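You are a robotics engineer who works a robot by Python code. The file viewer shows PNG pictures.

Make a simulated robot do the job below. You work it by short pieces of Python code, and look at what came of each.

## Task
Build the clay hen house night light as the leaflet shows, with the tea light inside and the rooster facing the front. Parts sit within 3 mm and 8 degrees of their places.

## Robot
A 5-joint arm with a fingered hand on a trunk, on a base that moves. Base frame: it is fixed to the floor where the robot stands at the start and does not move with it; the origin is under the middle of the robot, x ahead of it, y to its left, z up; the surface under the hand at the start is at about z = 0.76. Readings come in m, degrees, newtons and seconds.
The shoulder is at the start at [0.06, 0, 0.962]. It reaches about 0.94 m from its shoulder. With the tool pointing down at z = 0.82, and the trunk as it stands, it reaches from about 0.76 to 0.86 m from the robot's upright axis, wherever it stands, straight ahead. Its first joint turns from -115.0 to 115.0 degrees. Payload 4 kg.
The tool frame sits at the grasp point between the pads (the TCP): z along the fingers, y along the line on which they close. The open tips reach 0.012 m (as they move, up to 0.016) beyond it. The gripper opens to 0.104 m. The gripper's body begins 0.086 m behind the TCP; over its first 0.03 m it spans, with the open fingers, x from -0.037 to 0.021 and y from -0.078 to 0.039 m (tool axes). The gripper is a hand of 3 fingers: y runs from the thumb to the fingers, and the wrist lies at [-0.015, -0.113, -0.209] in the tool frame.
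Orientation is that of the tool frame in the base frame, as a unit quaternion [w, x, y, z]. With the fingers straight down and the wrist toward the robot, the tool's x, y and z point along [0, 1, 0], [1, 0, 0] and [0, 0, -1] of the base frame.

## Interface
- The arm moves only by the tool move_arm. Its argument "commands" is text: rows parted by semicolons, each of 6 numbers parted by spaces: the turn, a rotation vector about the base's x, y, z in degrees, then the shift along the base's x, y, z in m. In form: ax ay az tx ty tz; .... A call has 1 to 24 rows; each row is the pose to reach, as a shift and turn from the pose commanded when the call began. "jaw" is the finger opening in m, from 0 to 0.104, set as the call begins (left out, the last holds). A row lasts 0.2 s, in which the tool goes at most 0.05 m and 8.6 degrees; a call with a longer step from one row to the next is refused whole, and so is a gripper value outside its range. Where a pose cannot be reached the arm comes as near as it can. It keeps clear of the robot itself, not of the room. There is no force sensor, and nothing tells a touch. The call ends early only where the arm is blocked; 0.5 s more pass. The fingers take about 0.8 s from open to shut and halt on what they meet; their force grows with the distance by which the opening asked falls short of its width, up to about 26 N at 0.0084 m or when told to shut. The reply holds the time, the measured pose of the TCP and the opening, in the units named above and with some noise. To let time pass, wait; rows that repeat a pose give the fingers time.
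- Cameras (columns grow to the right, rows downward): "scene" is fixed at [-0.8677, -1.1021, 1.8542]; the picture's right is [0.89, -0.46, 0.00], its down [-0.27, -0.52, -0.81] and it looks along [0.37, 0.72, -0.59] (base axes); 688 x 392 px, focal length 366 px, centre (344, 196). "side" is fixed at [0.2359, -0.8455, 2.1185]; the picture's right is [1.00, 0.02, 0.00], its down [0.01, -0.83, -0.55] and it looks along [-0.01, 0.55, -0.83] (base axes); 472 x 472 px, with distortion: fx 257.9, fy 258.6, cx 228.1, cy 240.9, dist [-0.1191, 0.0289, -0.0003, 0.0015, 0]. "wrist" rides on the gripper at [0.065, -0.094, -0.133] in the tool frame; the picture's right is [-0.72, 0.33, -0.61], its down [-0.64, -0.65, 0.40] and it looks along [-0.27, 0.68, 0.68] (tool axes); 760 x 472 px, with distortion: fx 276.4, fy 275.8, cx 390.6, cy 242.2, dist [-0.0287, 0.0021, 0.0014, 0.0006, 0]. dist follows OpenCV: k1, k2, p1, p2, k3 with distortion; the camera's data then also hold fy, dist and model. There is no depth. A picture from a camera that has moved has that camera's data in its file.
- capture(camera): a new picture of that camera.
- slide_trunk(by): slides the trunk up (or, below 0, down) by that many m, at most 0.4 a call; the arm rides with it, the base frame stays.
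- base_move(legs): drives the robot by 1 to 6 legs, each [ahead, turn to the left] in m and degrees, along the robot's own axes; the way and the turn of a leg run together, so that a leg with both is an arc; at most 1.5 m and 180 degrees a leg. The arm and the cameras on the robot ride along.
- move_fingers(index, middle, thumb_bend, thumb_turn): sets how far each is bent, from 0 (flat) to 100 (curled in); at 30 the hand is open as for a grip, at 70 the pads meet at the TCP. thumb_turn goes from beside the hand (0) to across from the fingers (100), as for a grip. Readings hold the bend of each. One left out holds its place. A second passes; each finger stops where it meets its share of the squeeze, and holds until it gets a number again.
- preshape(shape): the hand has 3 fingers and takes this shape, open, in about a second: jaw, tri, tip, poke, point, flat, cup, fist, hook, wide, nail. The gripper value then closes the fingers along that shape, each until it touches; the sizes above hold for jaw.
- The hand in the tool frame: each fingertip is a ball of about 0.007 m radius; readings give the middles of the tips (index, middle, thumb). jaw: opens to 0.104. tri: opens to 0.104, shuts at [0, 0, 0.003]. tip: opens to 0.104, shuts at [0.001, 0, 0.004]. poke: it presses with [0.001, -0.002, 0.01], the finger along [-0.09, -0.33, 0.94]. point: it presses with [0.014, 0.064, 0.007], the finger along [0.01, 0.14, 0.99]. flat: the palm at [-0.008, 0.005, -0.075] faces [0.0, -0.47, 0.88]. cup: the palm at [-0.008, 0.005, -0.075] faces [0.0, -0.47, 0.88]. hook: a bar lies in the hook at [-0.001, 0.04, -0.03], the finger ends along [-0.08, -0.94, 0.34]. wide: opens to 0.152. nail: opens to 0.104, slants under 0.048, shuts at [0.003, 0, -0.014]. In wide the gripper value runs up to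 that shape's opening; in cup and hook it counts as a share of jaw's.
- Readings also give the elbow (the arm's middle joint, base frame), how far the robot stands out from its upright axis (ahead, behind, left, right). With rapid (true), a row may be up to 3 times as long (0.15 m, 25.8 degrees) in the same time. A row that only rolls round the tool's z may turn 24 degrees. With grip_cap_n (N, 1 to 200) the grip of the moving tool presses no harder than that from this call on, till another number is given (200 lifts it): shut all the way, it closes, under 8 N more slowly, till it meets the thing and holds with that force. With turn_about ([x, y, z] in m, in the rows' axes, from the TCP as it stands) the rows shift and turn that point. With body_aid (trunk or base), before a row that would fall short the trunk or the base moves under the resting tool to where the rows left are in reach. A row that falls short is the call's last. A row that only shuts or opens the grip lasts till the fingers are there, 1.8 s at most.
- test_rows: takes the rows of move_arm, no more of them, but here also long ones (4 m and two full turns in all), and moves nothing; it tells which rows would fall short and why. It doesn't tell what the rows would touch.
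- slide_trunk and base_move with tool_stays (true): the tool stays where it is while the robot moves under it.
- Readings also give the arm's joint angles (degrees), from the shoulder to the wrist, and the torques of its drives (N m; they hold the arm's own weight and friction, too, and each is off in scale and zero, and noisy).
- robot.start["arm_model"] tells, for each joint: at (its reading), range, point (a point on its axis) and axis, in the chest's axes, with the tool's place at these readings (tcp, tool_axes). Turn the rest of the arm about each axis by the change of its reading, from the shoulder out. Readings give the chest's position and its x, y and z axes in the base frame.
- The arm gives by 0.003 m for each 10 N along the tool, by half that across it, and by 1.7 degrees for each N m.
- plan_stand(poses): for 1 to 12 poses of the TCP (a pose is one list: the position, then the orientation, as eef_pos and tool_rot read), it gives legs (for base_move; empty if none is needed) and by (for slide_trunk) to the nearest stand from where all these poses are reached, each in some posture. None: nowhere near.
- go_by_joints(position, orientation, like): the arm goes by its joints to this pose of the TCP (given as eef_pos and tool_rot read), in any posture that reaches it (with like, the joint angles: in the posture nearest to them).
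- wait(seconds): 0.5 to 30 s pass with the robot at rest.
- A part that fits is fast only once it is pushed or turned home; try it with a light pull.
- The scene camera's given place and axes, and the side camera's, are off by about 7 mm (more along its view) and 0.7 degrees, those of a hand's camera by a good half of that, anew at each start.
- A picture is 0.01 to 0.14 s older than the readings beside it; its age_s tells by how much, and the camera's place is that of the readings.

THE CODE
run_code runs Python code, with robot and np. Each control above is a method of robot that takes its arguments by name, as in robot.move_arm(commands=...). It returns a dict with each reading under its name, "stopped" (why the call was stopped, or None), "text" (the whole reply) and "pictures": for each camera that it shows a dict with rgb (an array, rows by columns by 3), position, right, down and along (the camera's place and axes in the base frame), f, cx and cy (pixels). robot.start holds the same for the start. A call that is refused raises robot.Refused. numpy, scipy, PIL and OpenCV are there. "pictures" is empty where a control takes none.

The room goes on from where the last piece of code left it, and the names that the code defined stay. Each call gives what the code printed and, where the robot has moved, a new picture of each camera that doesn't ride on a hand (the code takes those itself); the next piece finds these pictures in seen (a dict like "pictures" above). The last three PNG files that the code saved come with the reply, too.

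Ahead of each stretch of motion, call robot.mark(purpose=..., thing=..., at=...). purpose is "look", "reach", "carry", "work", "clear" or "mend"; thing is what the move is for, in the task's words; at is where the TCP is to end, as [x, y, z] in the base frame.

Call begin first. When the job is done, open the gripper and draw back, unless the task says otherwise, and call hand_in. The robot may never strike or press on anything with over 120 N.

Request:
begin()

```text
The code runs in /workdir/runs/start0.
time_s: 0.0
eef_pos: [0.5897, -0.3309, 1.018]
tool_rot: [-0.002, 0.883, 0.47, 0.004]
width: 0.1037
shape: jaw
bend: [30.0, 30.0, 30.0, 97.0]
fingertips: [[0.0063, 0.058, 0.0032], [-0.0111, 0.0588, 0.0044], [0.0003, -0.0592, 0.0022]]
joint angles: [33.3, 20.7, 0.0, 81.3, 0.0, 40.9, 0.8]
joint torques: [-0.01, -14.52, -0.37, -10.79, 0.05, -0.85, 0.13]
elbow: [0.1918, -0.086, 1.2656]
trunk travel left (down, up): [-0.475, 0.515]
robot x, y, heading: [-0.0044, 0.0011, 0.2]
stands out: [0.652, 0.286, 0.326, 0.389]
chest position: [0.0005, -0.0003, 0.9626]
chest axes: [[1.0, 0.0, 0.0], [0.0, 1.0, 0.0], [0.0, 0.0, 1.0]]
at 0 s; pictures: scene, side
```

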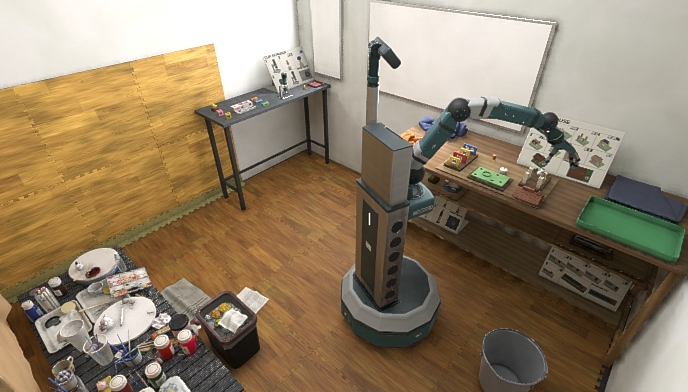

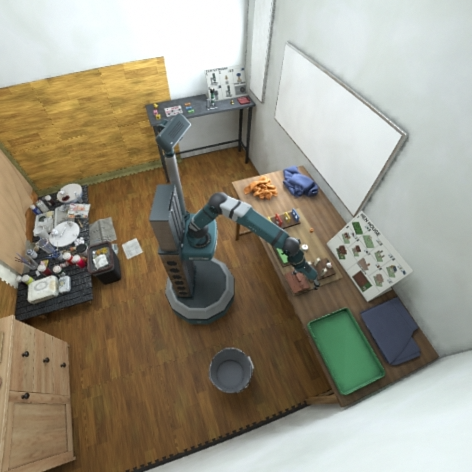

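```python
import json
from PIL import Image
print(robot.start.keys())
print(robot.start["arm_model"])
print(robot.start.get("text"))
w=robot.capture(camera="wrist")
print(w.keys()); p=w['pictures']['wrist']
print({k:v for k,v in p.items() if k!='rgb'})
Image.fromarray(p['rgb']).resize((1520,944),Image.LANCZOS).save('w0.png')
sc=robot.start['pictures']['scene']['rgb']; sd=robot.start['pictures']['side']['rgb']
Image.fromarray(sc).crop((400,90,688,280)).resize((1440,950),Image.LANCZOS).save('sc0.png')
Image.fromarray(sd).crop((230,160,450,400)).resize((1100,1200),Image.LANCZOS).save('sd0.png')
```

```text
dict_keys(['stopped', 'text', 'time_s', 'eef_pos', 'tool_rot', 'width', 'shape', 'bend', 'fingertips', 'joint angles', 'joint torques', 'elbow', 'trunk travel left (down, up)', 'robot x, y, heading', 'stands out', 'chest position', 'chest axes', 'pictures', 'arm_model'])
{'at': [33.34, 20.74, 0.0, 81.33, 0.0, 40.93, 0.84], 'range': [[-112.0, 112.0], [-18.0, 155.0], [0.0, 0.0], [2.0, 147.0], [0.0, 0.0], [-115.0, 115.0], [-172.0, 172.0]], 'point': [[0.06, 0.0, -0.0999], [0.06, 0.0, 0.0001], [0.0901, -0.0198, 0.0953], [0.1895, -0.0852, 0.3042], [0.2888, -0.1505, 0.317], [0.4858, -0.2801, 0.2666], [0.521, -0.3033, 0.2107]], 'axis': [[0.0, 0.0, -1.0], [0.5496, 0.8354, 0.0], [0.0, 0.0, 0.0], [0.5496, 0.8354, 0.0], [0.0, 0.0, 0.0], [0.5496, 0.8354, 0.0], [0.5028, -0.3308, -0.7986]], 'slides': [False, False, False, False, False, False, False], 'tcp': [0.5893, -0.3296, 0.0575], 'tool_axes': [[0.5593, 0.8289, 0.0088], [0.8289, -0.5593, 0.0], [0.0049, 0.0073, -1.0]]}
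time_s: 0.0
eef_pos: [0.5897, -0.3309, 1.018]
tool_rot: [-0.002, 0.883, 0.47, 0.004]
width: 0.1037
shape: jaw
bend: [30.0, 30.0, 30.0, 97.0]
fingertips: [[0.0063, 0.058, 0.0032], [-0.0111, 0.0588, 0.0044], [0.0003, -0.0592, 0.0022]]
joint angles: [33.3, 20.7, 0.0, 81.3, 0.0, 40.9, 0.8]
joint torques: [-0.01, -14.52, -0.37, -10.79, 0.05, -0.85, 0.13]
elbow: [0.1918, -0.086, 1.2656]
trunk travel left (down, up): [-0.475, 0.515]
robot x, y, heading: [-0.0044, 0.0011, 0.2]
stands out: [0.652, 0.286, 0.326, 0.389]
chest position: [0.0005, -0.0003, 0.9626]
chest axes: [[1.0, 0.0, 0.0], [0.0, 1.0, 0.0], [0.0, 0.0, 1.0]]
dict_keys(['stopped', 'text', 'taken', 'pictures'])
{'position': array([ 0.5462, -0.2242,  1.1525]), 'right': array([-0.1353, -0.784 ,  0.6058]), 'down': array([-0.8975, -0.162 , -0.4102]), 'along': array([ 0.4197, -0.5991, -0.6817]), 'f': 276.4, 'cx': 390.6, 'cy': 242.2, 'fy': 275.8, 'dist': array([-0.0287,  0.0021,  0.0014,  0.0006,  0.    ]), 'model': 'radial', 'age_s': 0.025}
at 0 s; pictures: w0.png, sc0.png, sd0.png
```

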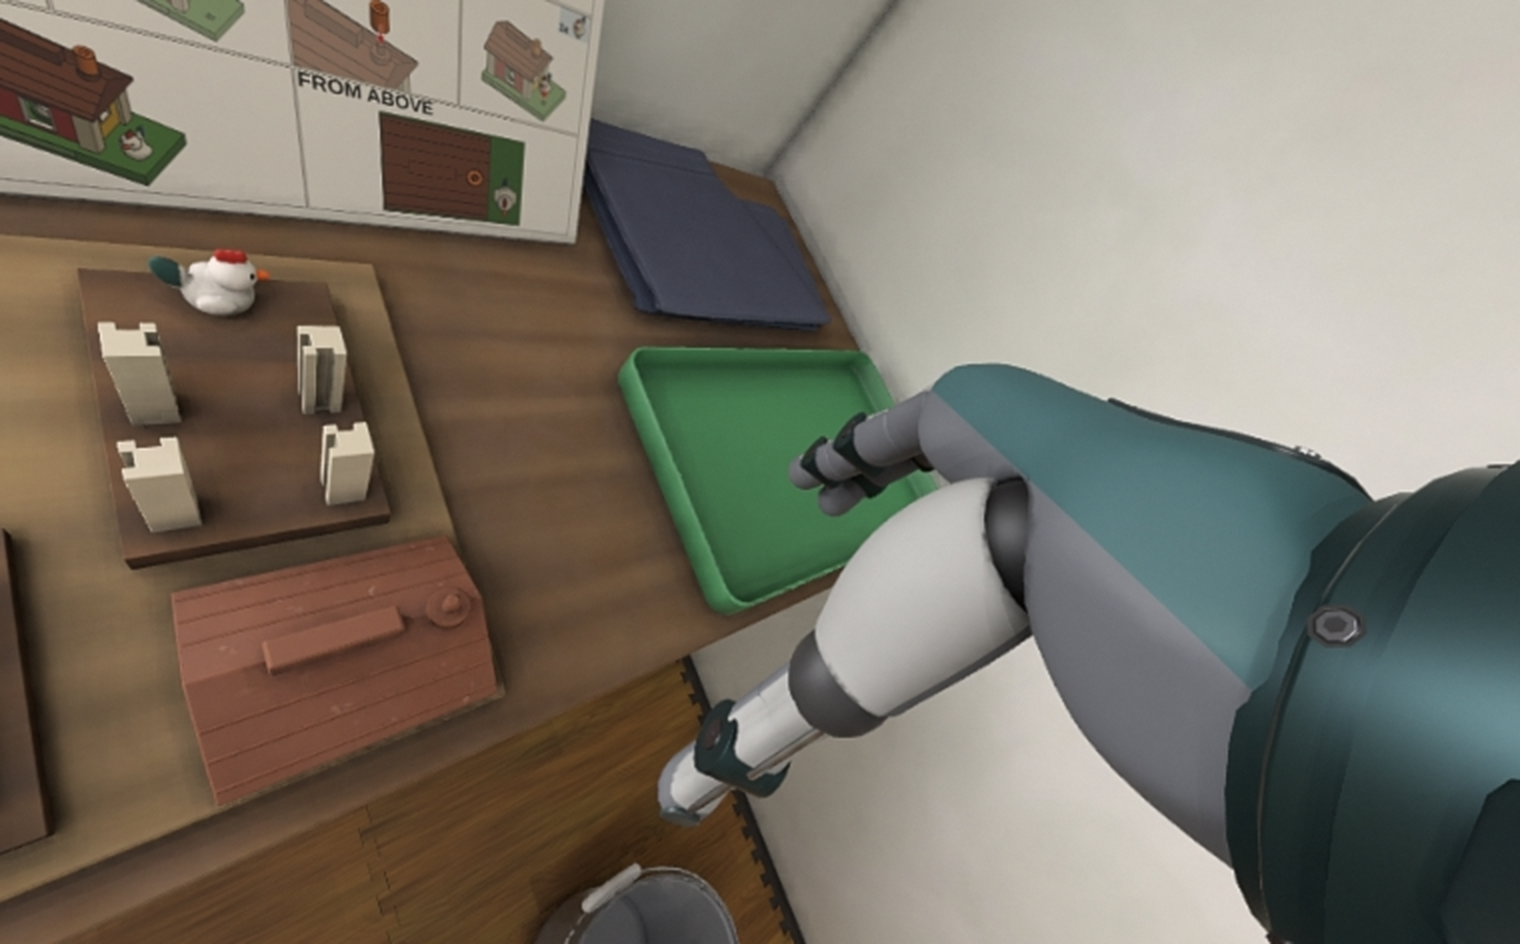

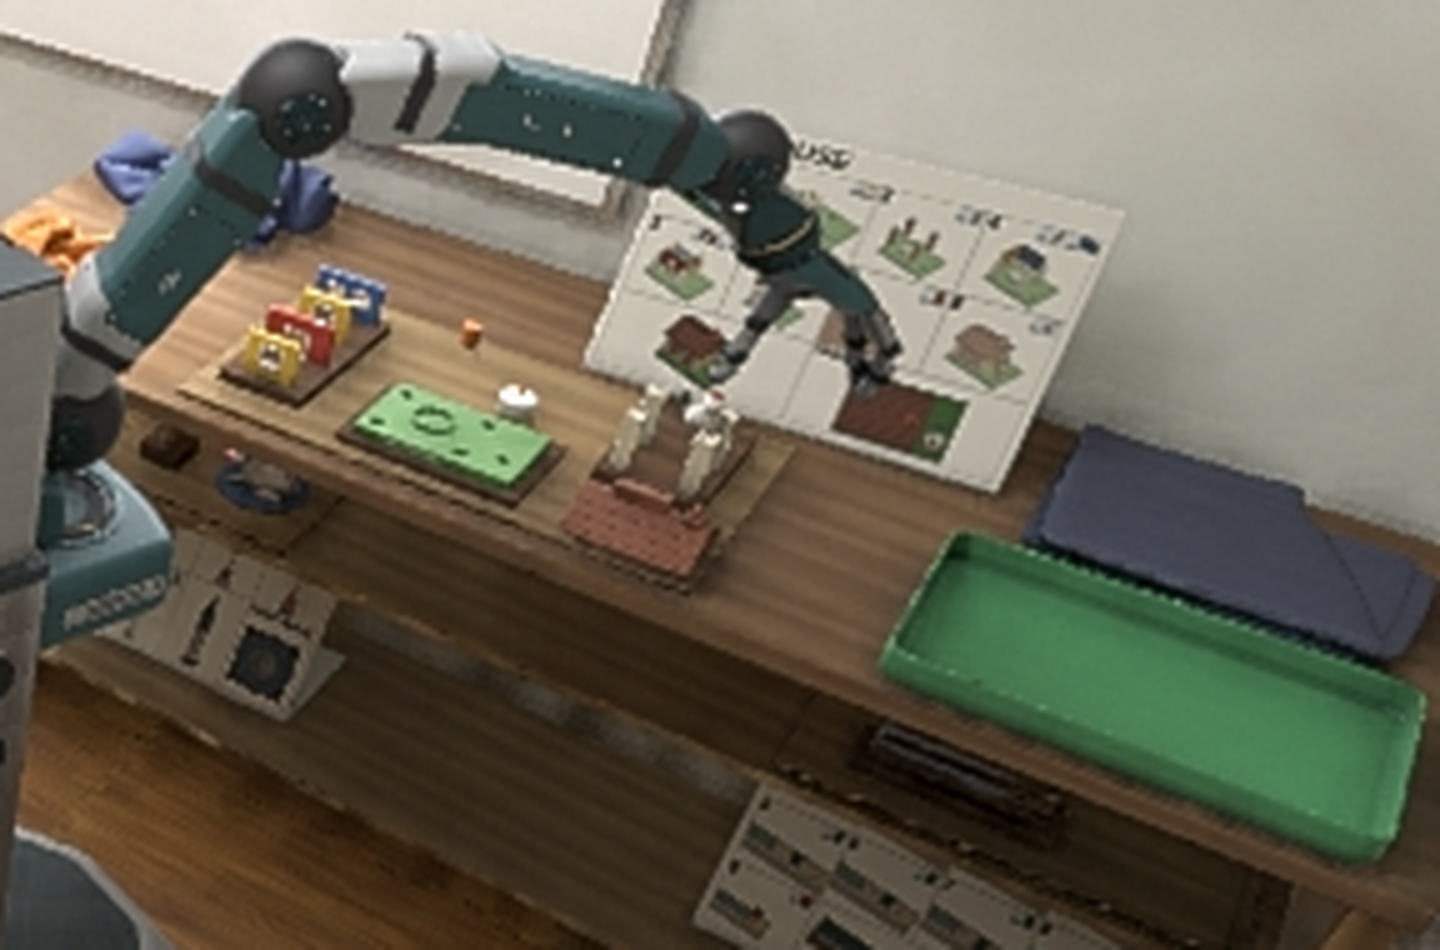

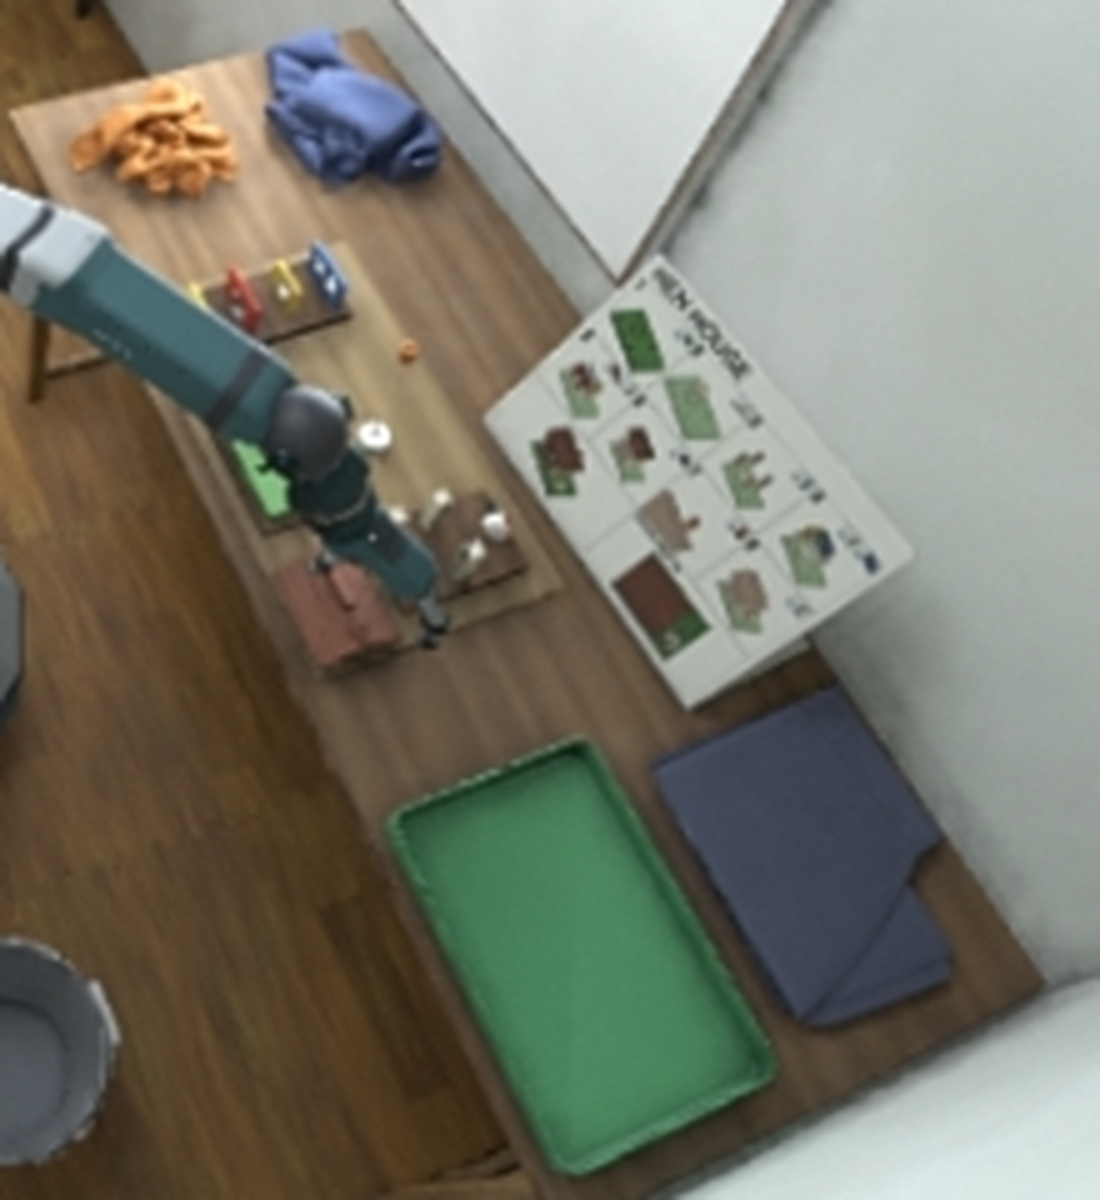

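```python
import cv2, pickle
from scipy.spatial.transform import Rotation as Rot
from scipy.optimize import least_squares
np.set_printoptions(precision=4,suppress=True,linewidth=160)
def K(p):
    return np.array([[p['f'],0,p['cx']],[0,p.get('fy',p['f']),p['cy']],[0,0,1.]])
def D(p): 
    d=p.get('dist',None)
    return np.zeros(5) if d is None else np.array(d,float)
def Rc(p):
    R=np.array([p['right'],p['down'],p['along']],float).T
    U,S,Vt=np.linalg.svd(R); return U@Vt
def proj(p,X):
    X=np.atleast_2d(np.array(X,float))
    Xc=(X-np.array(p['position']))@Rc(p)
    uv,_=cv2.projectPoints(Xc,np.zeros(3),np.zeros(3),K(p),D(p))
    return uv.reshape(-1,2)
def ray(p,uv):
    uv=np.array(uv,float).reshape(-1,1,2)
    n=cv2.undistortPointsIter(uv,K(p),D(p),None,None,(3,100,1e-9)).reshape(-1,2)
    d=np.c_[n,np.ones(len(n))]@Rc(p).T
    return d/np.linalg.norm(d,axis=1,keepdims=True)
def onz(p,uv,z):
    d=ray(p,uv); o=np.array(p['position'])
    return o+d*((z-o[2])/d[:,2])[:,None]
def tri(obs):
    A=np.zeros((3,3));b=np.zeros(3)
    for p,uv in obs:
        d=ray(p,uv)[0];o=np.array(p['position']);M=np.eye(3)-np.outer(d,d);A+=M;b+=M@o
    X=np.linalg.solve(A,b)
    return X,[np.round(proj(p,X)[0]-uv,2) for p,uv in obs]
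P0=robot.start['pictures']; W0=p
for k in P0: print(k,{a:b for a,b in P0[k].items() if a!='rgb'})
def ortho(p,x0,x1,y0,y1,z,s=2000):
    # picture up = +x, right = -y
    H=int((x1-x0)*s);Wd=int((y1-y0)*s)
    xs=x1-(np.arange(H)+.5)/s; ys=y1-(np.arange(Wd)+.5)/s
    X,Y=np.meshgrid(xs,ys,indexing='ij')
    pts=np.c_[X.ravel(),Y.ravel(),np.full(X.size,z)]
    uv=proj(p,pts).astype(np.float32).reshape(H,Wd,2)
    Xc=(pts-np.array(p['position']))@Rc(p)
    bad=((Xc[:,2]<0.01)|(np.hypot(Xc[:,0],Xc[:,1])>2.2*Xc[:,2])).reshape(H,Wd)
    im=cv2.remap(p['rgb'],uv[...,0],uv[...,1],cv2.INTER_CUBIC); im[bad]=0
    return im
def grid(im,x0,x1,y0,y1,s,step=0.05):
    im=im.copy()
    for x in np.arange(np.ceil(x0/step)*step,x1,step):
        r=int((x1-x)*s); ov=im.copy(); cv2.line(ov,(0,r),(im.shape[1],r),(0,255,255),1); im=cv2.addWeighted(ov,.4,im,.6,0); cv2.putText(im,'%.3f'%x,(2,r-2),0,0.4,(255,255,0),1)
    for y in np.arange(np.ceil(y0/step)*step,y1,step):
        c=int((y1-y)*s); ov=im.copy(); cv2.line(ov,(c,0),(c,im.shape[0]),(0,255,255),1); im=cv2.addWeighted(ov,.4,im,.6,0); cv2.putText(im,'%.3f'%y,(c+2,12),0,0.4,(255,255,0),1)
    return im
for nm,pp in (('sc',P0['scene']),('sd',P0['side']),('w',W0)):
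    b=(0.35,1.0,-0.6,0.45)
    Image.fromarray(grid(ortho(pp,*b,0.765,1400),*b,1400,0.1)).save('o_%s.png'%nm)
```

```text
scene {'position': array([-0.8677, -1.1021,  1.8542]), 'right': array([ 0.8872, -0.4614,  0.    ]), 'down': array([-0.2724, -0.5237, -0.8072]), 'along': array([ 0.3725,  0.7161, -0.5903]), 'f': 366.1, 'cx': 344.0, 'cy': 196.0, 'age_s': 0.027}
wrist {'position': array([ 0.5462, -0.2242,  1.1525]), 'right': array([-0.1353, -0.784 ,  0.6058]), 'down': array([-0.8975, -0.162 , -0.4102]), 'along': array([ 0.4197, -0.5991, -0.6817]), 'f': 276.4, 'cx': 390.6, 'cy': 242.2, 'fy': 275.8, 'dist': array([-0.0287,  0.0021,  0.0014,  0.0006,  0.    ]), 'model': 'radial', 'age_s': 0.025}
side {'position': array([ 0.2359, -0.8455,  2.1185]), 'right': array([0.9999, 0.0171, 0.    ]), 'down': array([ 0.0143, -0.8323, -0.5541]), 'along': array([-0.0095,  0.554 , -0.8324]), 'f': 257.9, 'cx': 228.1, 'cy': 240.9, 'fy': 258.6, 'dist': array([-0.1191,  0.0289, -0.0003,  0.0015,  0.    ]), 'model': 'radial', 'age_s': 0.035}
at 0 s; pictures: o_sc.png, o_sd.png, o_w.png
```

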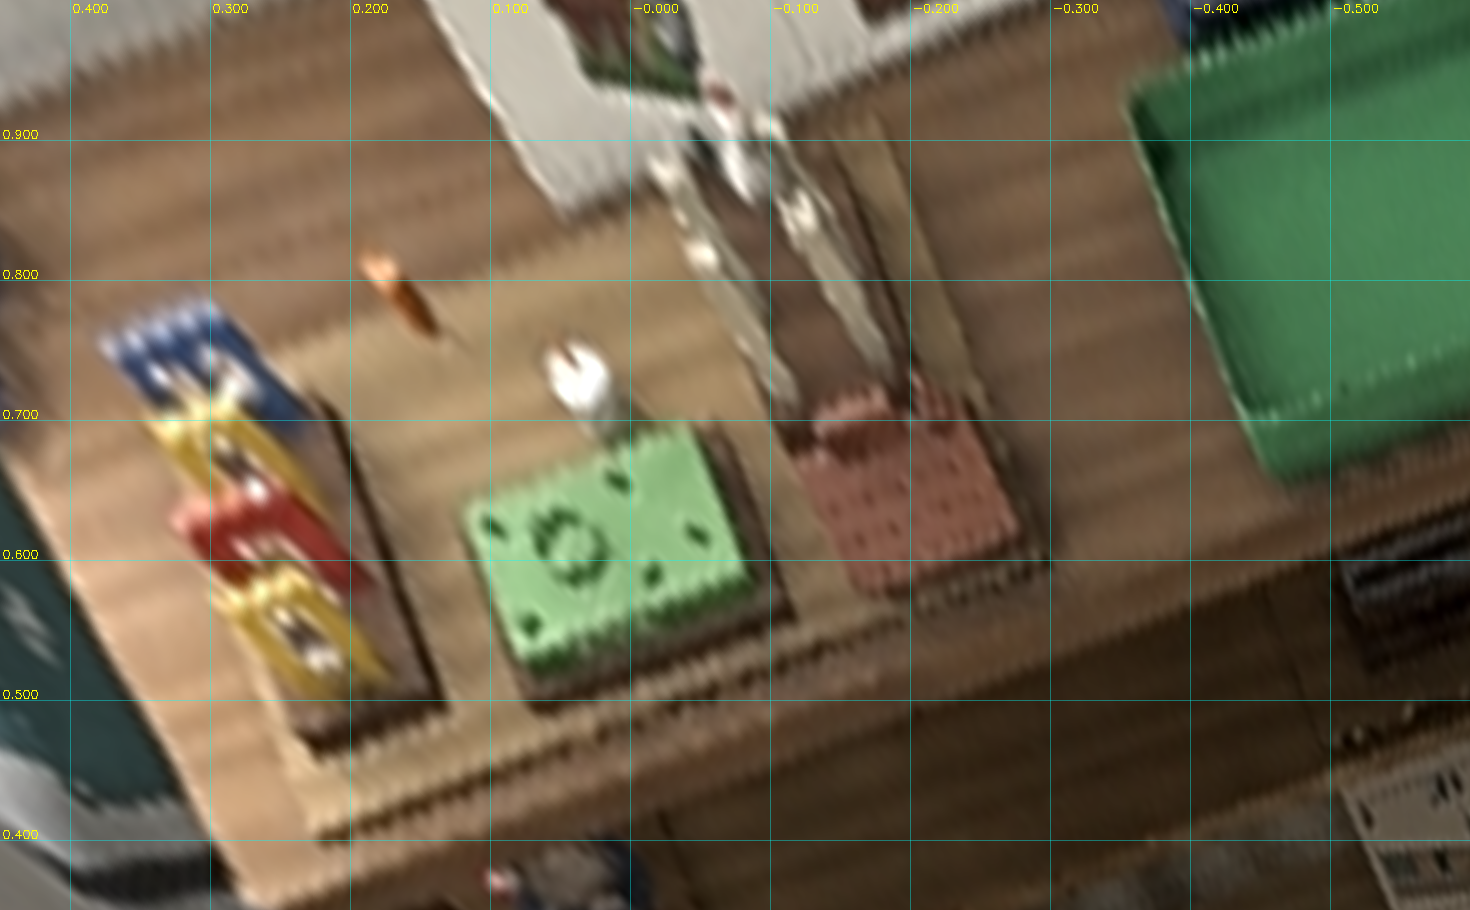

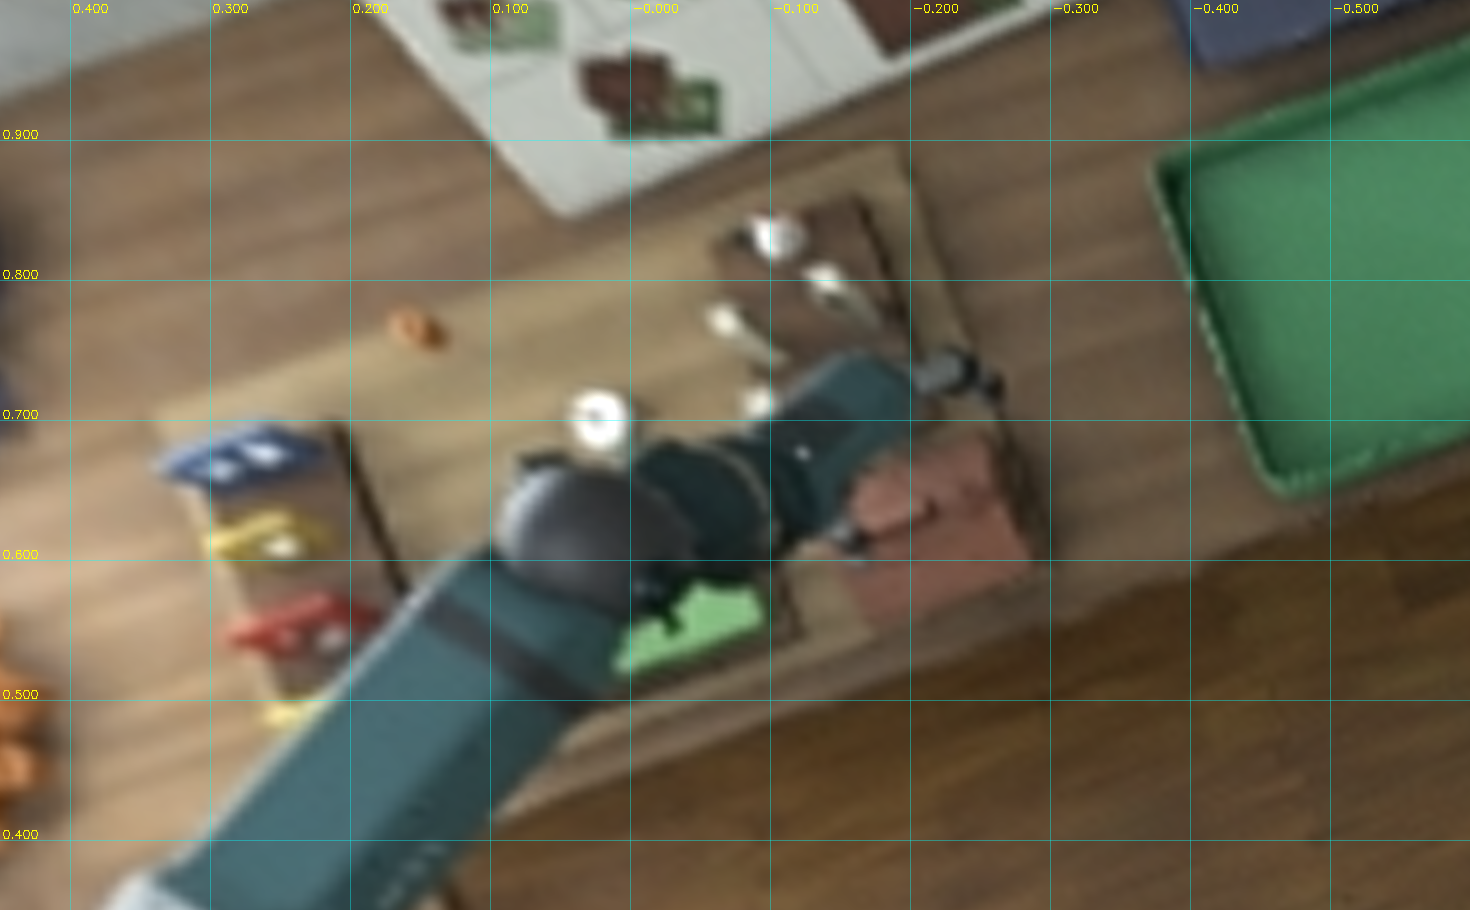

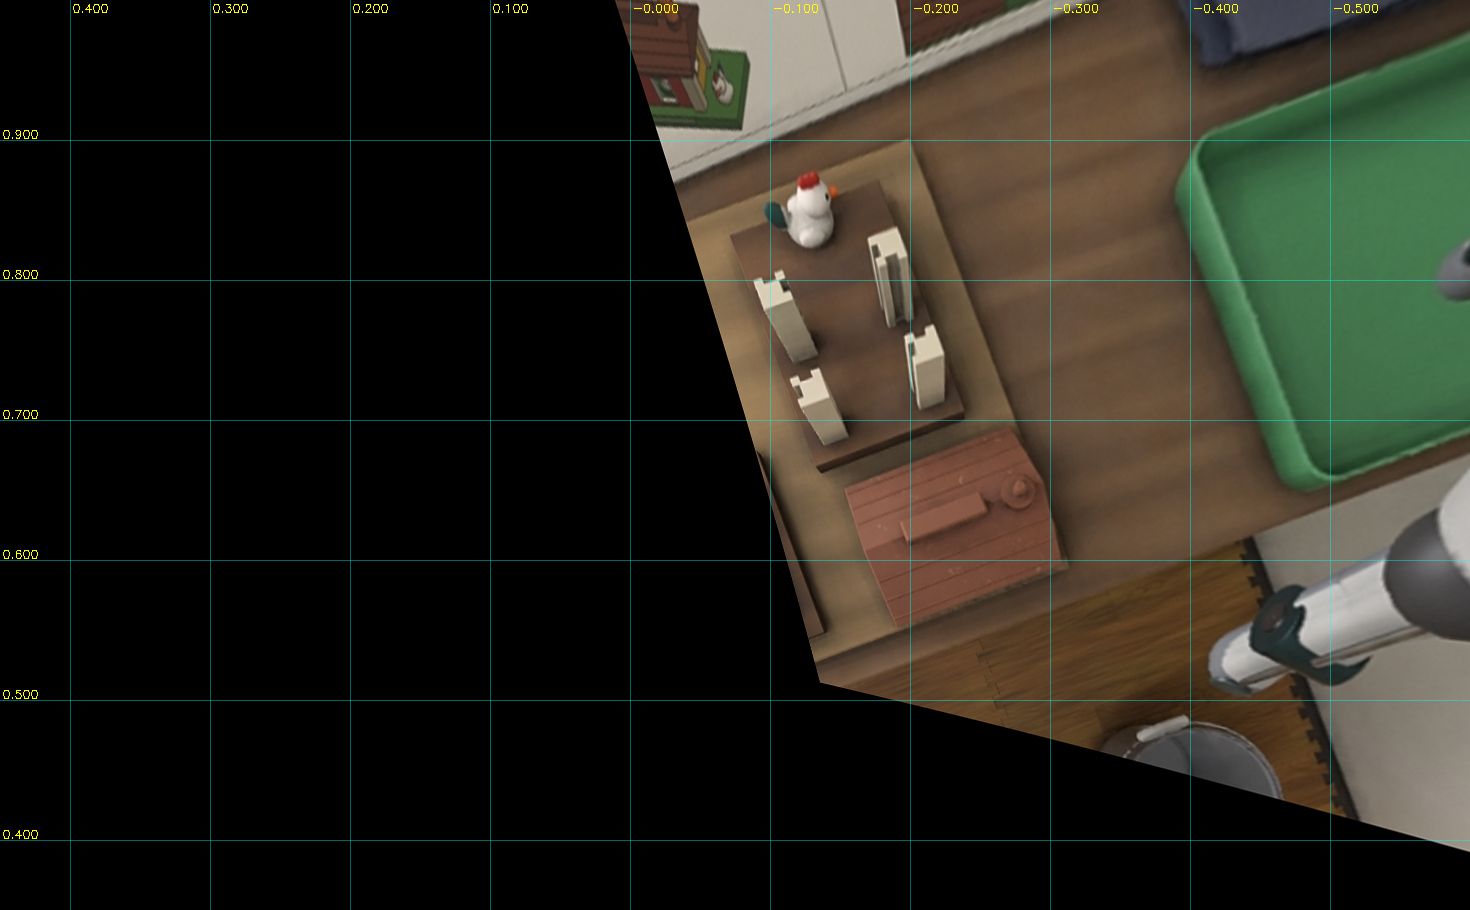

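```python
AM=robot.start['arm_model']
def q2R(q): return Rot.from_quat([q[1],q[2],q[3],q[0]]).as_matrix()
def R2q(R):
    q=Rot.from_matrix(R).as_quat(); return [q[3],q[0],q[1],q[2]]
def Rz(a): return Rot.from_euler('z',a,degrees=True).as_matrix()
def Ry(a): return Rot.from_euler('y',a,degrees=True).as_matrix()
def Rx(a): return Rot.from_euler('x',a,degrees=True).as_matrix()
def FK(q):
    R=np.eye(3);t=np.zeros(3);pts=[]
    for i in range(7):
        a=np.array(AM['axis'][i]);pt=np.array(AM['point'][i]);pts.append(R@pt+t)
        if not a.any(): continue
        Ri=Rot.from_rotvec(a/np.linalg.norm(a)*np.radians(q[i]-AM['at'][i])).as_matrix()
        t=R@(pt-Ri@pt)+t;R=R@Ri
    return R@np.array(AM['tcp'])+t, R@np.array(AM['tool_axes']).T, np.array(pts)
for q in ([0,0,0,0,0,0,0],[0,20.74,0,81.33,0,40.93,0],[0,0,0,90,0,0,0]):
    print(FK(q))
# leaflet corners
obs={'BL':[(P0['scene'],(400+584/5-.5,90+360/5-.5)),(P0['side'],(230+484/5-.5,160+415/5-.5))],
'BR':[(P0['scene'],(400+996/5-.5,90+492/5-.5)),(P0['side'],(230+690/5-.5,160+708/5-.5)),(W0,(576/2-.5,242/2-.5))],
'TR':[(P0['scene'],(400+1125/5-.5,90+211/5-.5)),(P0['side'],(230+915/5-.5,160+555/5-.5))],
'tea':[(P0['scene'],(400+518/5-.5,90+396/5-.5)),(P0['side'],(230+374/5-.5,160+436/5-.5))],
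'chim':[(P0['scene'],(400+471/5-.5,90+332/5-.5)),(P0['side'],(230+408/5-.5,160+351/5-.5))],
'matFR':[(P0['scene'],(400+795/5-.5,90+448/5-.5)),(P0['side'],(230+563/5-.5,160+593/5-.5)),(W0,(373/2-.5,264/2-.5))]}
for k,o in obs.items(): print(k,tri(o))
cur=robot.start
def rowto(cur,pos,R):
    rv=Rot.from_matrix(R@q2R(cur['tool_rot']).T).as_rotvec(degrees=True)
    return ' '.join('%.4f'%v for v in list(rv)+list(np.array(pos)-cur['eef_pos']))
def Rdown(az): return Rz(az)@np.array([[0,1,0],[1,0,0],[0,0,-1.]]).T
for r in (0.5,0.6,0.7,0.8):
    print(r,robot.test_rows(commands=rowto(cur,[r,0,0.8],Rdown(0)))['text'])
```

```text
(array([0.0952, 0.015 , 0.9295]), array([[ 0.    , -0.7986,  0.6018],
       [ 1.    ,  0.    , -0.    ],
       [-0.    ,  0.6017,  0.7987]]), array([[ 0.06  ,  0.    , -0.0999],
       [ 0.06  ,  0.    ,  0.0001],
       [ 0.06  ,  0.    ,  0.1019],
       [ 0.0973, -0.    ,  0.3394],
       [ 0.0599,  0.    ,  0.4529],
       [ 0.0599,  0.    ,  0.6941],
       [ 0.0599, -0.    ,  0.7641]]))
(array([0.6832, 0.015 , 0.0574]), array([[-0.    ,  0.9999,  0.    ],
       [ 1.    ,  0.    , -0.    ],
       [-0.    ,  0.0001, -1.    ]]), array([[ 0.06  ,  0.    , -0.0999],
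       [ 0.06  ,  0.    ,  0.0001],
       [ 0.096 ,  0.    ,  0.0953],
       [ 0.215 , -0.    ,  0.3042],
       [ 0.3339,  0.    ,  0.317 ],
       [ 0.5697,  0.    ,  0.2666],
       [ 0.6118, -0.    ,  0.2107]]))
(array([0.6874, 0.015 , 0.3415]), array([[ 0.    ,  0.6017,  0.7987],
       [ 1.    ,  0.    , -0.    ],
       [-0.    ,  0.7986, -0.6018]]), array([[ 0.06  ,  0.    , -0.0999],
       [ 0.06  ,  0.    ,  0.0001],
       [ 0.06  ,  0.    ,  0.1019],
       [ 0.0973, -0.    ,  0.3394],
       [ 0.2108,  0.    ,  0.3768],
       [ 0.452 ,  0.    ,  0.3768],
       [ 0.522 , -0.    ,  0.3768]]))
BL (array([0.8415, 0.0465, 0.7766]), [array([0.05, 0.04]), array([-0.02, -0.05])])
BR (array([ 1.0022, -0.3423,  0.7778]), [array([0.62, 0.61]), array([-0.8 , -0.21]), array([-0.36, -2.7 ])])
TR (array([ 1.1382, -0.2791,  1.0356]), [array([1.13, 0.6 ]), array([-0.5 , -1.07])])
tea (array([0.6886, 0.0043, 0.7937]), [array([0.34, 0.31]), array([-0.13, -0.38])])
chim (array([0.7539, 0.1359, 0.79  ]), [array([0.18, 0.17]), array([-0.07, -0.21])])
matFR (array([ 0.884 , -0.1996,  0.7841]), [array([1.24, 0.59]), array([-0.48, -0.8 ]), array([-1.19, -0.26])])
0.5 would fall short: row 1 (row 1: the arm can't take that pose from this posture; short by 0.257 m and 23.0 degrees; no clear posture reaches the last pose from here; it does with the base -0.2 m ahead and 0.0 to the left; it does with the tool turned by [0.0, 15.0, 0.0] degrees about the base axes; with body_aid the robot looks for a place from which the rows are in reach)
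fingertips at the last pose, as now bent (base frame): [[0.558, 0.007, 0.798], [0.559, -0.01, 0.797], [0.441, 0.001, 0.799]]
0.6 every row is in reach
fingertips at the last pose, as now bent (base frame): [[0.658, 0.007, 0.798], [0.659, -0.01, 0.797], [0.541, 0.001, 0.799]]
0.7 every row is in reach
fingertips at the last pose, as now bent (base frame): [[0.758, 0.007, 0.798], [0.759, -0.01, 0.797], [0.641, 0.001, 0.799]]
0.8 every row is in reach
fingertips at the last pose, as now bent (base frame): [[0.858, 0.007, 0.798], [0.859, -0.01, 0.797], [0.741, 0.001, 0.799]]
at 0 s; pictures: scene, side
```

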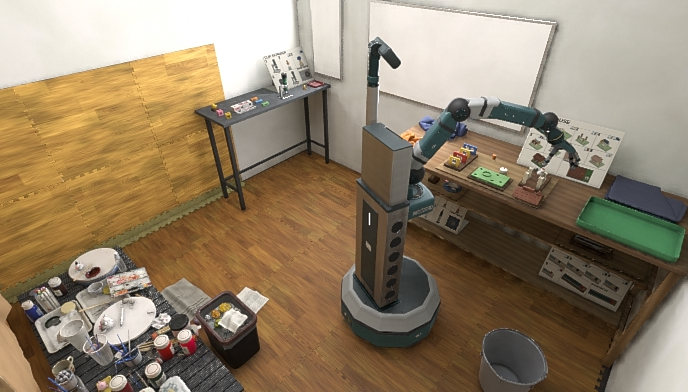

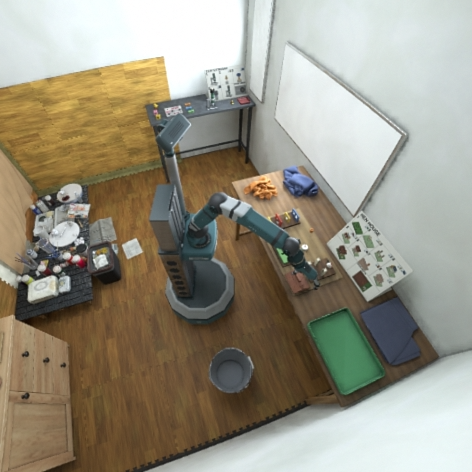

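```python
ps=[robot.capture(camera='wrist')['pictures']['wrist'] for i in range(8)]
print(np.array([p['position'] for p in ps]).std(0), np.array([p['along'] for p in ps]).std(0), np.array([p['position'] for p in ps]).mean(0))
print(np.array([p['rgb'] for p in ps]).astype(float).std(0).mean())
Rt0=q2R(robot.start['tool_rot'])
CAM_t=Rt0.T@(W0['position']-np.array(robot.start['eef_pos'])); CAM_R=Rt0.T@Rc(W0)
print(CAM_t,CAM_R.T)
print(robot.test_rows(commands='0 0 0 0 0 0')['text'])
ROLL=np.array([0,0.6018,0.7986])
# tool pose from arm azimuth az, roll-axis depression ph (53 = fingers down), roll rho
def Rarm(az,ph,rho):
    return Rz(az)@Ry(ph-53.0)@Rdown(0)@Rot.from_rotvec(ROLL*np.radians(rho)).as_matrix()
WR=np.array([-0.015,-0.1134,-0.2092])
def shoulder(base): return np.array([base[0]+0.06*np.cos(np.radians(base[2])),base[1]+0.06*np.sin(np.radians(base[2]))])
def pose_at(pos,ph,rho,base):
    S=shoulder(base); az=np.degrees(np.arctan2(pos[1]-S[1],pos[0]-S[0]))
    for i in range(30):
        w=np.array(pos)+Rarm(az,ph,rho)@WR
        e=np.array([-np.sin(np.radians(az)),np.cos(np.radians(az))])@(w[:2]-S)
        az+=np.degrees(e/np.linalg.norm(np.array(pos[:2])-S))
    return Rarm(az,ph,rho),az
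def joints(pos,ph,rho,base,cz):
    R,az=pose_at(pos,ph,rho,base); w=np.array(pos)+R@WR; S=shoulder(base)
    r=np.array([np.cos(np.radians(az)),np.sin(np.radians(az))])@(w[:2]-S); h=w[2]-cz
    L1=np.hypot(.0373,.3393);L2=np.hypot(.0374,.3547);a1=np.degrees(np.arctan2(.0373,.3393));a2=-np.degrees(np.arctan2(.0374,.3547))
    c=(r*r+h*h-L1*L1-L2*L2)/(2*L1*L2)
    if abs(c)>1: return None
    e=np.degrees(np.arccos(c)); t1=np.degrees(np.arctan2(r,h))-np.degrees(np.arctan2(L2*np.sin(np.radians(e)),L1+L2*c))
    q2=t1-a1;q4=e+a1-a2
    return np.array([-((az-base[2]+180)%360-180),q2,q4,90+ph-q2-q4,rho])
base=np.array([0,0,0.])
print(joints(robot.start['eef_pos'],53,0.8,base,0.9626),pose_at(robot.start['eef_pos'],53,0.8,base)[0]-Rt0)
def camof(pos,R):
    c=dict(W0); Rm=R@CAM_R; c.update(position=np.array(pos)+R@CAM_t,right=Rm[:,0],down=Rm[:,1],along=Rm[:,2]); return c
BL=np.array([0.8415,0.0465,0.7766]);BR=np.array([1.0022,-0.3423,0.7778]);TR=np.array([1.1382,-0.2791,1.0356]);TL=BL+TR-BR
for pos,ph,rho in (([0.80,-0.14,1.0],53,0),([0.80,-0.08,0.98],45,0),([0.80,-0.04,0.98],40,0),([0.80,-0.04,0.98],40,40),([0.80,-0.04,0.98],40,-40),([0.80,-0.08,0.98],40,70),([0.80,-0.08,0.98],40,-70),([0.76,-0.0,0.98],45,0)):
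    R,az=pose_at(pos,ph,rho,base);c=camof(pos,R)
    print(pos,ph,rho,joints(pos,ph,rho,base,.9626),c['position'],proj(c,[BL,BR,TR,TL]).round().tolist())
```

```text
[0. 0. 0.] [0. 0. 0.] [ 0.5462 -0.2242  1.1525]
5.034578116313109
[ 0.0654 -0.0956 -0.1339] [[-0.7205  0.3257 -0.6122]
 [-0.6393 -0.6541  0.4043]
 [-0.2687  0.6827  0.6795]]
every row is in reach
fingertips at the last pose, as now bent (base frame): [[0.641, -0.357, 1.017], [0.632, -0.372, 1.015], [0.54, -0.297, 1.017]]
[33.4141 20.9726 81.3241 40.7033  0.8   ] [[ 0.0015 -0.001  -0.0005]
 [-0.001  -0.0015 -0.0003]
 [-0.0005 -0.0003 -0.    ]]
[0.8, -0.14, 1.0] 53 0 [11.8544 51.5206 34.051  57.4284  0.    ] [ 0.7198 -0.0563  1.1339] [[121.0, 243.0], [417.0, 277.0], [512.0, 128.0], [157.0, -143.0]]
[0.8, -0.08, 0.98] 45 0 [ 7.3249 40.1007 60.2159 34.6834  0.    ] [ 0.6959 -0.0007  1.0993] [[170.0, 277.0], [437.0, 317.0], [527.0, 178.0], [281.0, -42.0]]
[0.8, -0.04, 0.98] 40 0 [ 4.2538 36.3288 68.6464 25.0248  0.    ] [0.6819 0.0344 1.089 ] [[200.0, 307.0], [446.0, 346.0], [530.0, 212.0], [329.0, 27.0]]
[0.8, -0.04, 0.98] 40 40 [ 5.7395 34.4882 73.922  21.5898 40.    ] [0.7083 0.0169 1.1204] [[267.0, 383.0], [478.0, 251.0], [468.0, 84.0], [142.0, 86.0]]
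[0.8, -0.04, 0.98] 40 -40 [  2.2264  36.486   68.2147  25.2993 -40.    ] [0.6512 0.0187 1.056 ] [[208.0, 202.0], [355.0, 414.0], [509.0, 349.0], [474.0, 98.0]]
[0.8, -0.08, 0.98] 40 70 [ 9.1225 33.4418 78.1    18.4582 70.    ] [ 0.7184 -0.0483  1.134 ] [[312.0, 426.0], [440.0, 188.0], [331.0, 33.0], [-16.0, 273.0]]
[0.8, -0.08, 0.98] 40 -70 [  4.0086  35.9669  70.3879  23.6452 -70.    ] [ 0.6376 -0.0422  1.0398] [[272.0, 105.0], [275.0, 389.0], [453.0, 400.0], [540.0, 144.0]]
[0.76, -0.0, 0.98] 45 0 [ 1.2279 31.1146 74.9853 28.9001  0.    ] [0.6481 0.0678 1.0993] [[268.0, 286.0], [471.0, 338.0], [561.0, 217.0], [391.0, 53.0]]
at 0 s; pictures: scene, side
```

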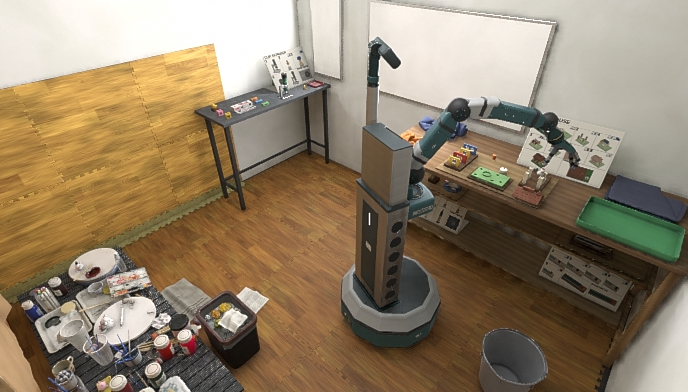

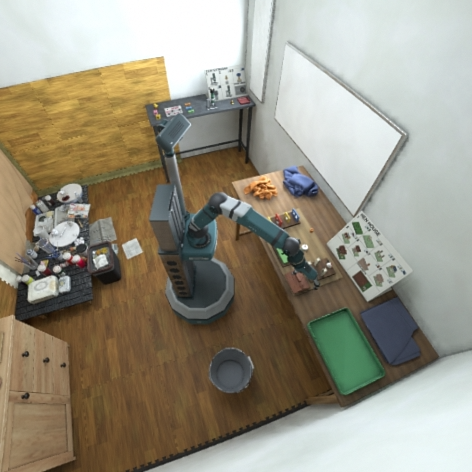

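```python
from scipy.interpolate import PchipInterpolator
CAM_t=np.array([0.065,-0.094,-0.133])
LOG=[]; PICS={}
def snap(name,n=6,cam='wrist'):
    ps=[robot.capture(camera=cam)['pictures'][cam] for i in range(n)]
    p=dict(ps[-1]); p['f32']=np.mean([q['rgb'].astype(np.float32) for q in ps],0); p['rgb']=np.clip(p['f32']+.5,0,255).astype(np.uint8)
    p['spread']=np.array([q['position'] for q in ps]).std(0)
    p['reading']={k:v for k,v in cur.items() if k not in('pictures','text','arm_model')}
    PICS[name]=p; return p
def toolpose(p=None):
    if p is None: p=robot.capture(camera='wrist')['pictures']['wrist']
    R=Rc(p)@CAM_R.T; return np.array(p['position'])-R@CAM_t,R
def rowstr(p0,R0,poses):
    out=[]
    for pos,R in poses:
        rv=Rot.from_matrix(R@R0.T).as_rotvec(degrees=True)
        out.append(' '.join('%.3f'%v for v in rv)+' '+' '.join('%.5f'%v for v in (np.array(pos)-p0)))
    return '; '.join(out)
def decomp(pos,R,base):
    w=np.array(pos)+R@WR;S=shoulder(base);az=np.degrees(np.arctan2(w[1]-S[1],w[0]-S[0]))
    r=Rz(-az)@R@ROLL; ph=np.degrees(np.arctan2(-r[2],r[0]))
    M=(Rz(az)@Ry(ph-53)@Rdown(0)).T@R; rho=Rot.from_matrix(M).as_rotvec(degrees=True)@ROLL
    return az,ph,rho
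def path(way,base,vmax=0.04,wmax=7.5,ease=True):
    # way: list of [x,y,z,ph,rho]; smooth curve, split into rows
    way=np.array(way,float)
    d=np.maximum(np.linalg.norm(np.diff(way[:,:3],axis=0),axis=1)/vmax,np.linalg.norm(np.diff(way[:,3:],axis=0),axis=1)/wmax)+1e-6
    s=np.r_[0,np.cumsum(d)]; f=PchipInterpolator(s,way)
    ss=np.linspace(0,s[-1],200); W=f(ss); Rs=[pose_at(w[:3],w[3],w[4],base)[0] for w in W]
    c=np.r_[0,np.cumsum([max(np.linalg.norm(W[i+1,:3]-W[i,:3])/vmax,np.degrees(Rot.from_matrix(Rs[i+1]@Rs[i].T).magnitude())/wmax)+1e-9 for i in range(199)])]
    L=c[-1]
    if ease and L>2:
        n=int(np.ceil(L+1.0)); v=np.ones(n); v[0]=.55; v[-1]=.45
    else: n=max(1,int(np.ceil(L))); v=np.ones(n)
    t=np.cumsum(v)/v.sum()*L
    out=[]
    for ti in t:
        w=f(np.interp(ti,c,ss)); out.append((w[:3],pose_at(w[:3],w[3],w[4],base)[0]))
    return out
def show(r):
    print('t',r['time_s'],'pos',r['eef_pos'],'q',r['tool_rot'],'w',r['width'],'bend',r['bend'],'J',r['joint angles'],'tau',r['joint torques'],'base',r['robot x, y, heading'],'chest',r['chest position'],'STOP' if r['stopped'] else '',r['stopped'] or '')
def crop(p,box,s,name=None):
    im=Image.fromarray(p['rgb']).crop(box); im=im.resize((int(im.width*s),int(im.height*s)),Image.BICUBIC)
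    if name: im.save(name)
    return im
p0,R0=toolpose(); print(p0,decomp(p0,R0,base))
tgt=[0.83,-0.07,0.985]
ps_=path([list(p0)+list(decomp(p0,R0,base)[1:]),[0.75,-0.2,1.01,46,18],tgt+[41,35]],base)
rows=rowstr(p0,R0,ps_); print(len(ps_)); print(robot.test_rows(commands=rows)['text'])
robot.mark(purpose='look',thing='leaflet',at=tgt)
cur=robot.move_arm(commands=rows); print(cur['text'])
p=snap('L1',10); print(p['spread'],toolpose(p)[0],decomp(*toolpose(p),base))
crop(p,(0,0,760,472),2,'a.png')
```

```text
[ 0.5886 -0.3296  1.0189] (np.float64(-33.401932633774315), np.float64(52.98344400952855), np.float64(0.7453613675257814))
11
every row is in reach
fingertips at the last pose, as now bent (base frame): [[0.882, -0.098, 0.991], [0.875, -0.111, 0.983], [0.783, -0.036, 0.978]]
time_s: 2.6
eef_pos: [0.83, -0.0698, 0.9837]
tool_rot: [-0.06, 0.858, 0.461, 0.218]
width: 0.1037
shape: jaw
bend: [30.0, 30.0, 30.0, 97.0]
fingertips: [[0.0063, 0.058, 0.0032], [-0.0111, 0.0588, 0.0044], [0.0003, -0.0592, 0.0022]]
joint angles: [7.6, 41.8, 0.0, 60.0, 0.0, 29.4, 34.8]
joint torques: [0.24, -19.93, -0.4, -11.33, 0.02, -1.31, 0.14]
elbow: [0.3145, -0.0367, 1.1887]
joints allow a turn about the tool's z of: [0.0, 0.0]
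trunk travel left (down, up): [-0.475, 0.515]
robot x, y, heading: [-0.0044, 0.0011, 0.2]
stands out: [0.894, 0.286, 0.326, 0.326]
chest position: [0.0006, -0.0002, 0.9626]
chest axes: [[1.0, 0.0, -0.0001], [0.0, 1.0, -0.0001], [0.0001, 0.0001, 1.0]]
[0. 0. 0.] [ 0.8297 -0.0698  0.983 ] (np.float64(-7.559209175443495), np.float64(41.226991760336695), np.float64(34.660298652350704))
at 3 s; pictures: scene, side, a.png
```

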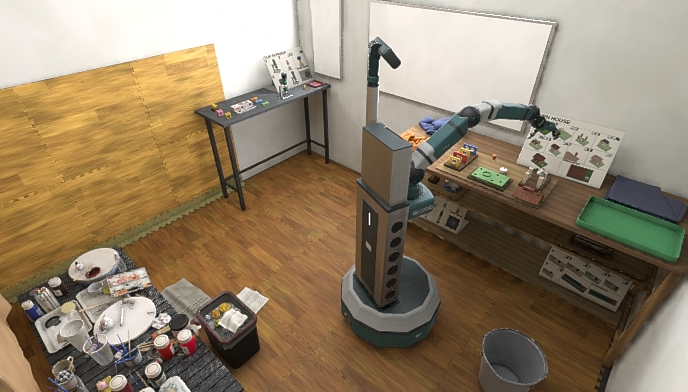

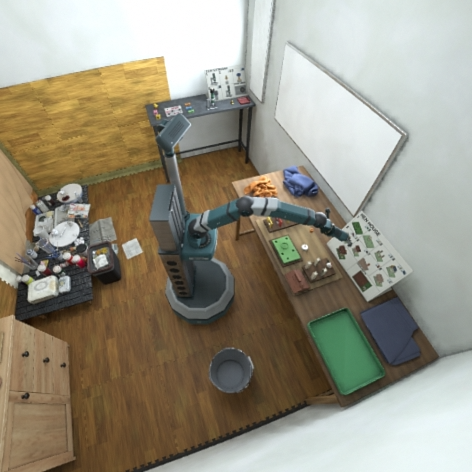

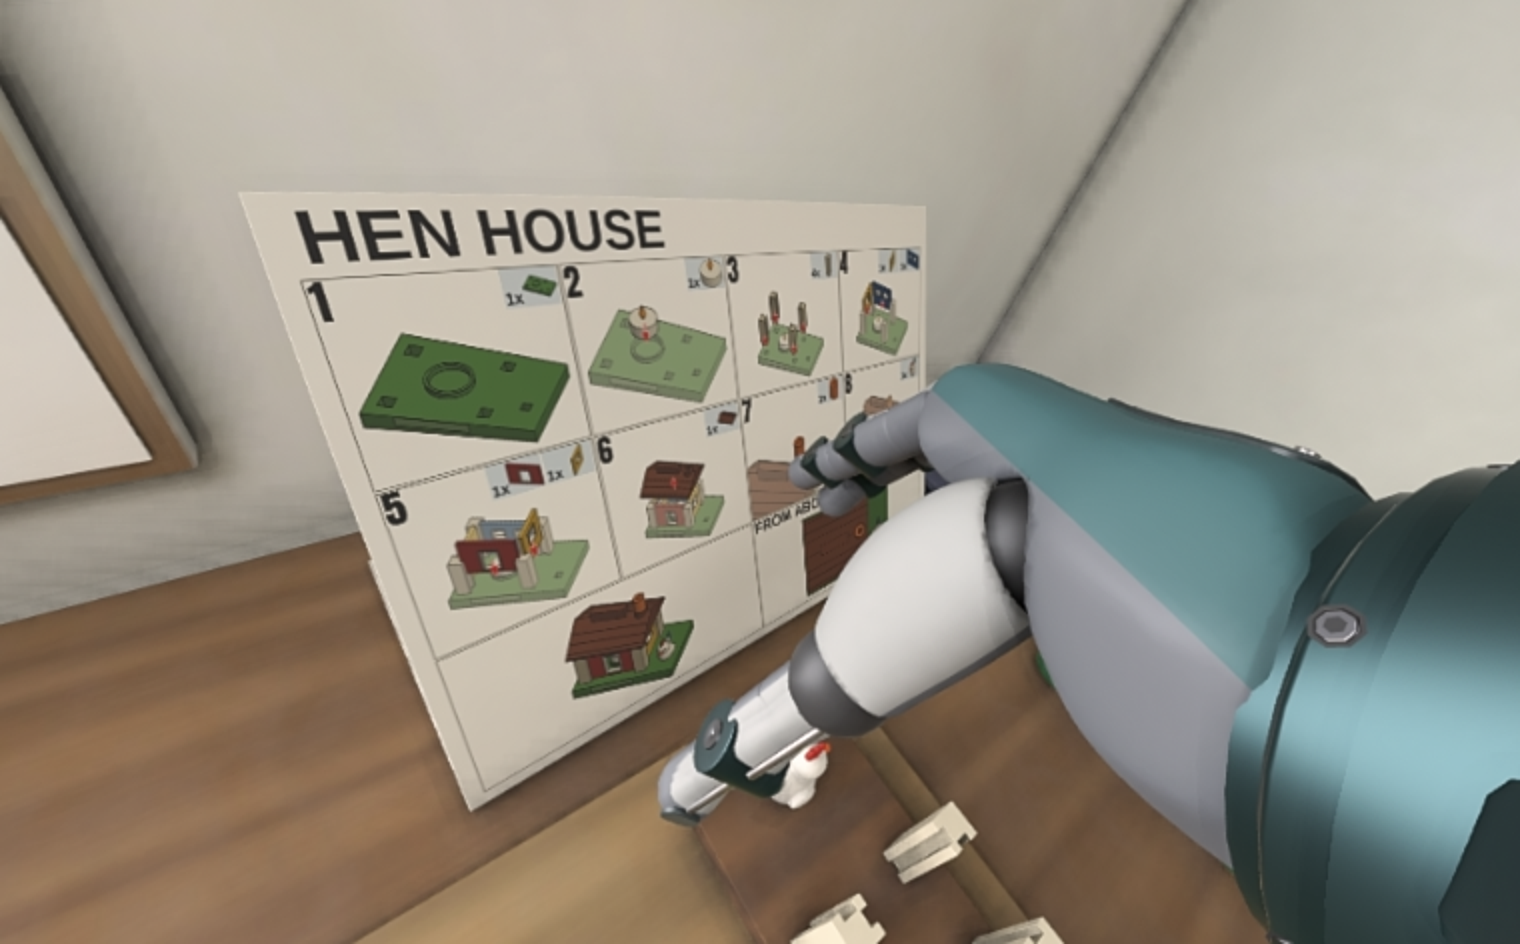

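```python
p=PICS['L1']
def planeview(p,O,ex,ey,w,h,s):
    a=(np.arange(int(w*s))+.5)/s;b=(np.arange(int(h*s))+.5)/s
    A,B=np.meshgrid(a,b); pts=O+A.reshape(-1,1)*ex+B.reshape(-1,1)*ey
    uv=proj(p,pts).astype(np.float32).reshape(len(b),len(a),2)
    return cv2.remap(p['rgb'],uv[...,0],uv[...,1],cv2.INTER_CUBIC)
ex=(BR-BL)/np.linalg.norm(BR-BL); ey=BR-TR; ey-=ex*(ey@ex); hh=np.linalg.norm(ey); ey/=hh
O=BL-ey*hh
Image.fromarray(planeview(p,O,ex,ey,0.43,hh,3600)).save('a.png')
crop(p,(360,115,470,200),13,'b.png')
Image.fromarray(planeview(W0,O+ey*0.1+ex*0.08,ex,ey,0.35,hh-0.1,4200)).save('c.png')
```

```text
at 3 s; pictures: a.png, b.png, c.png
```

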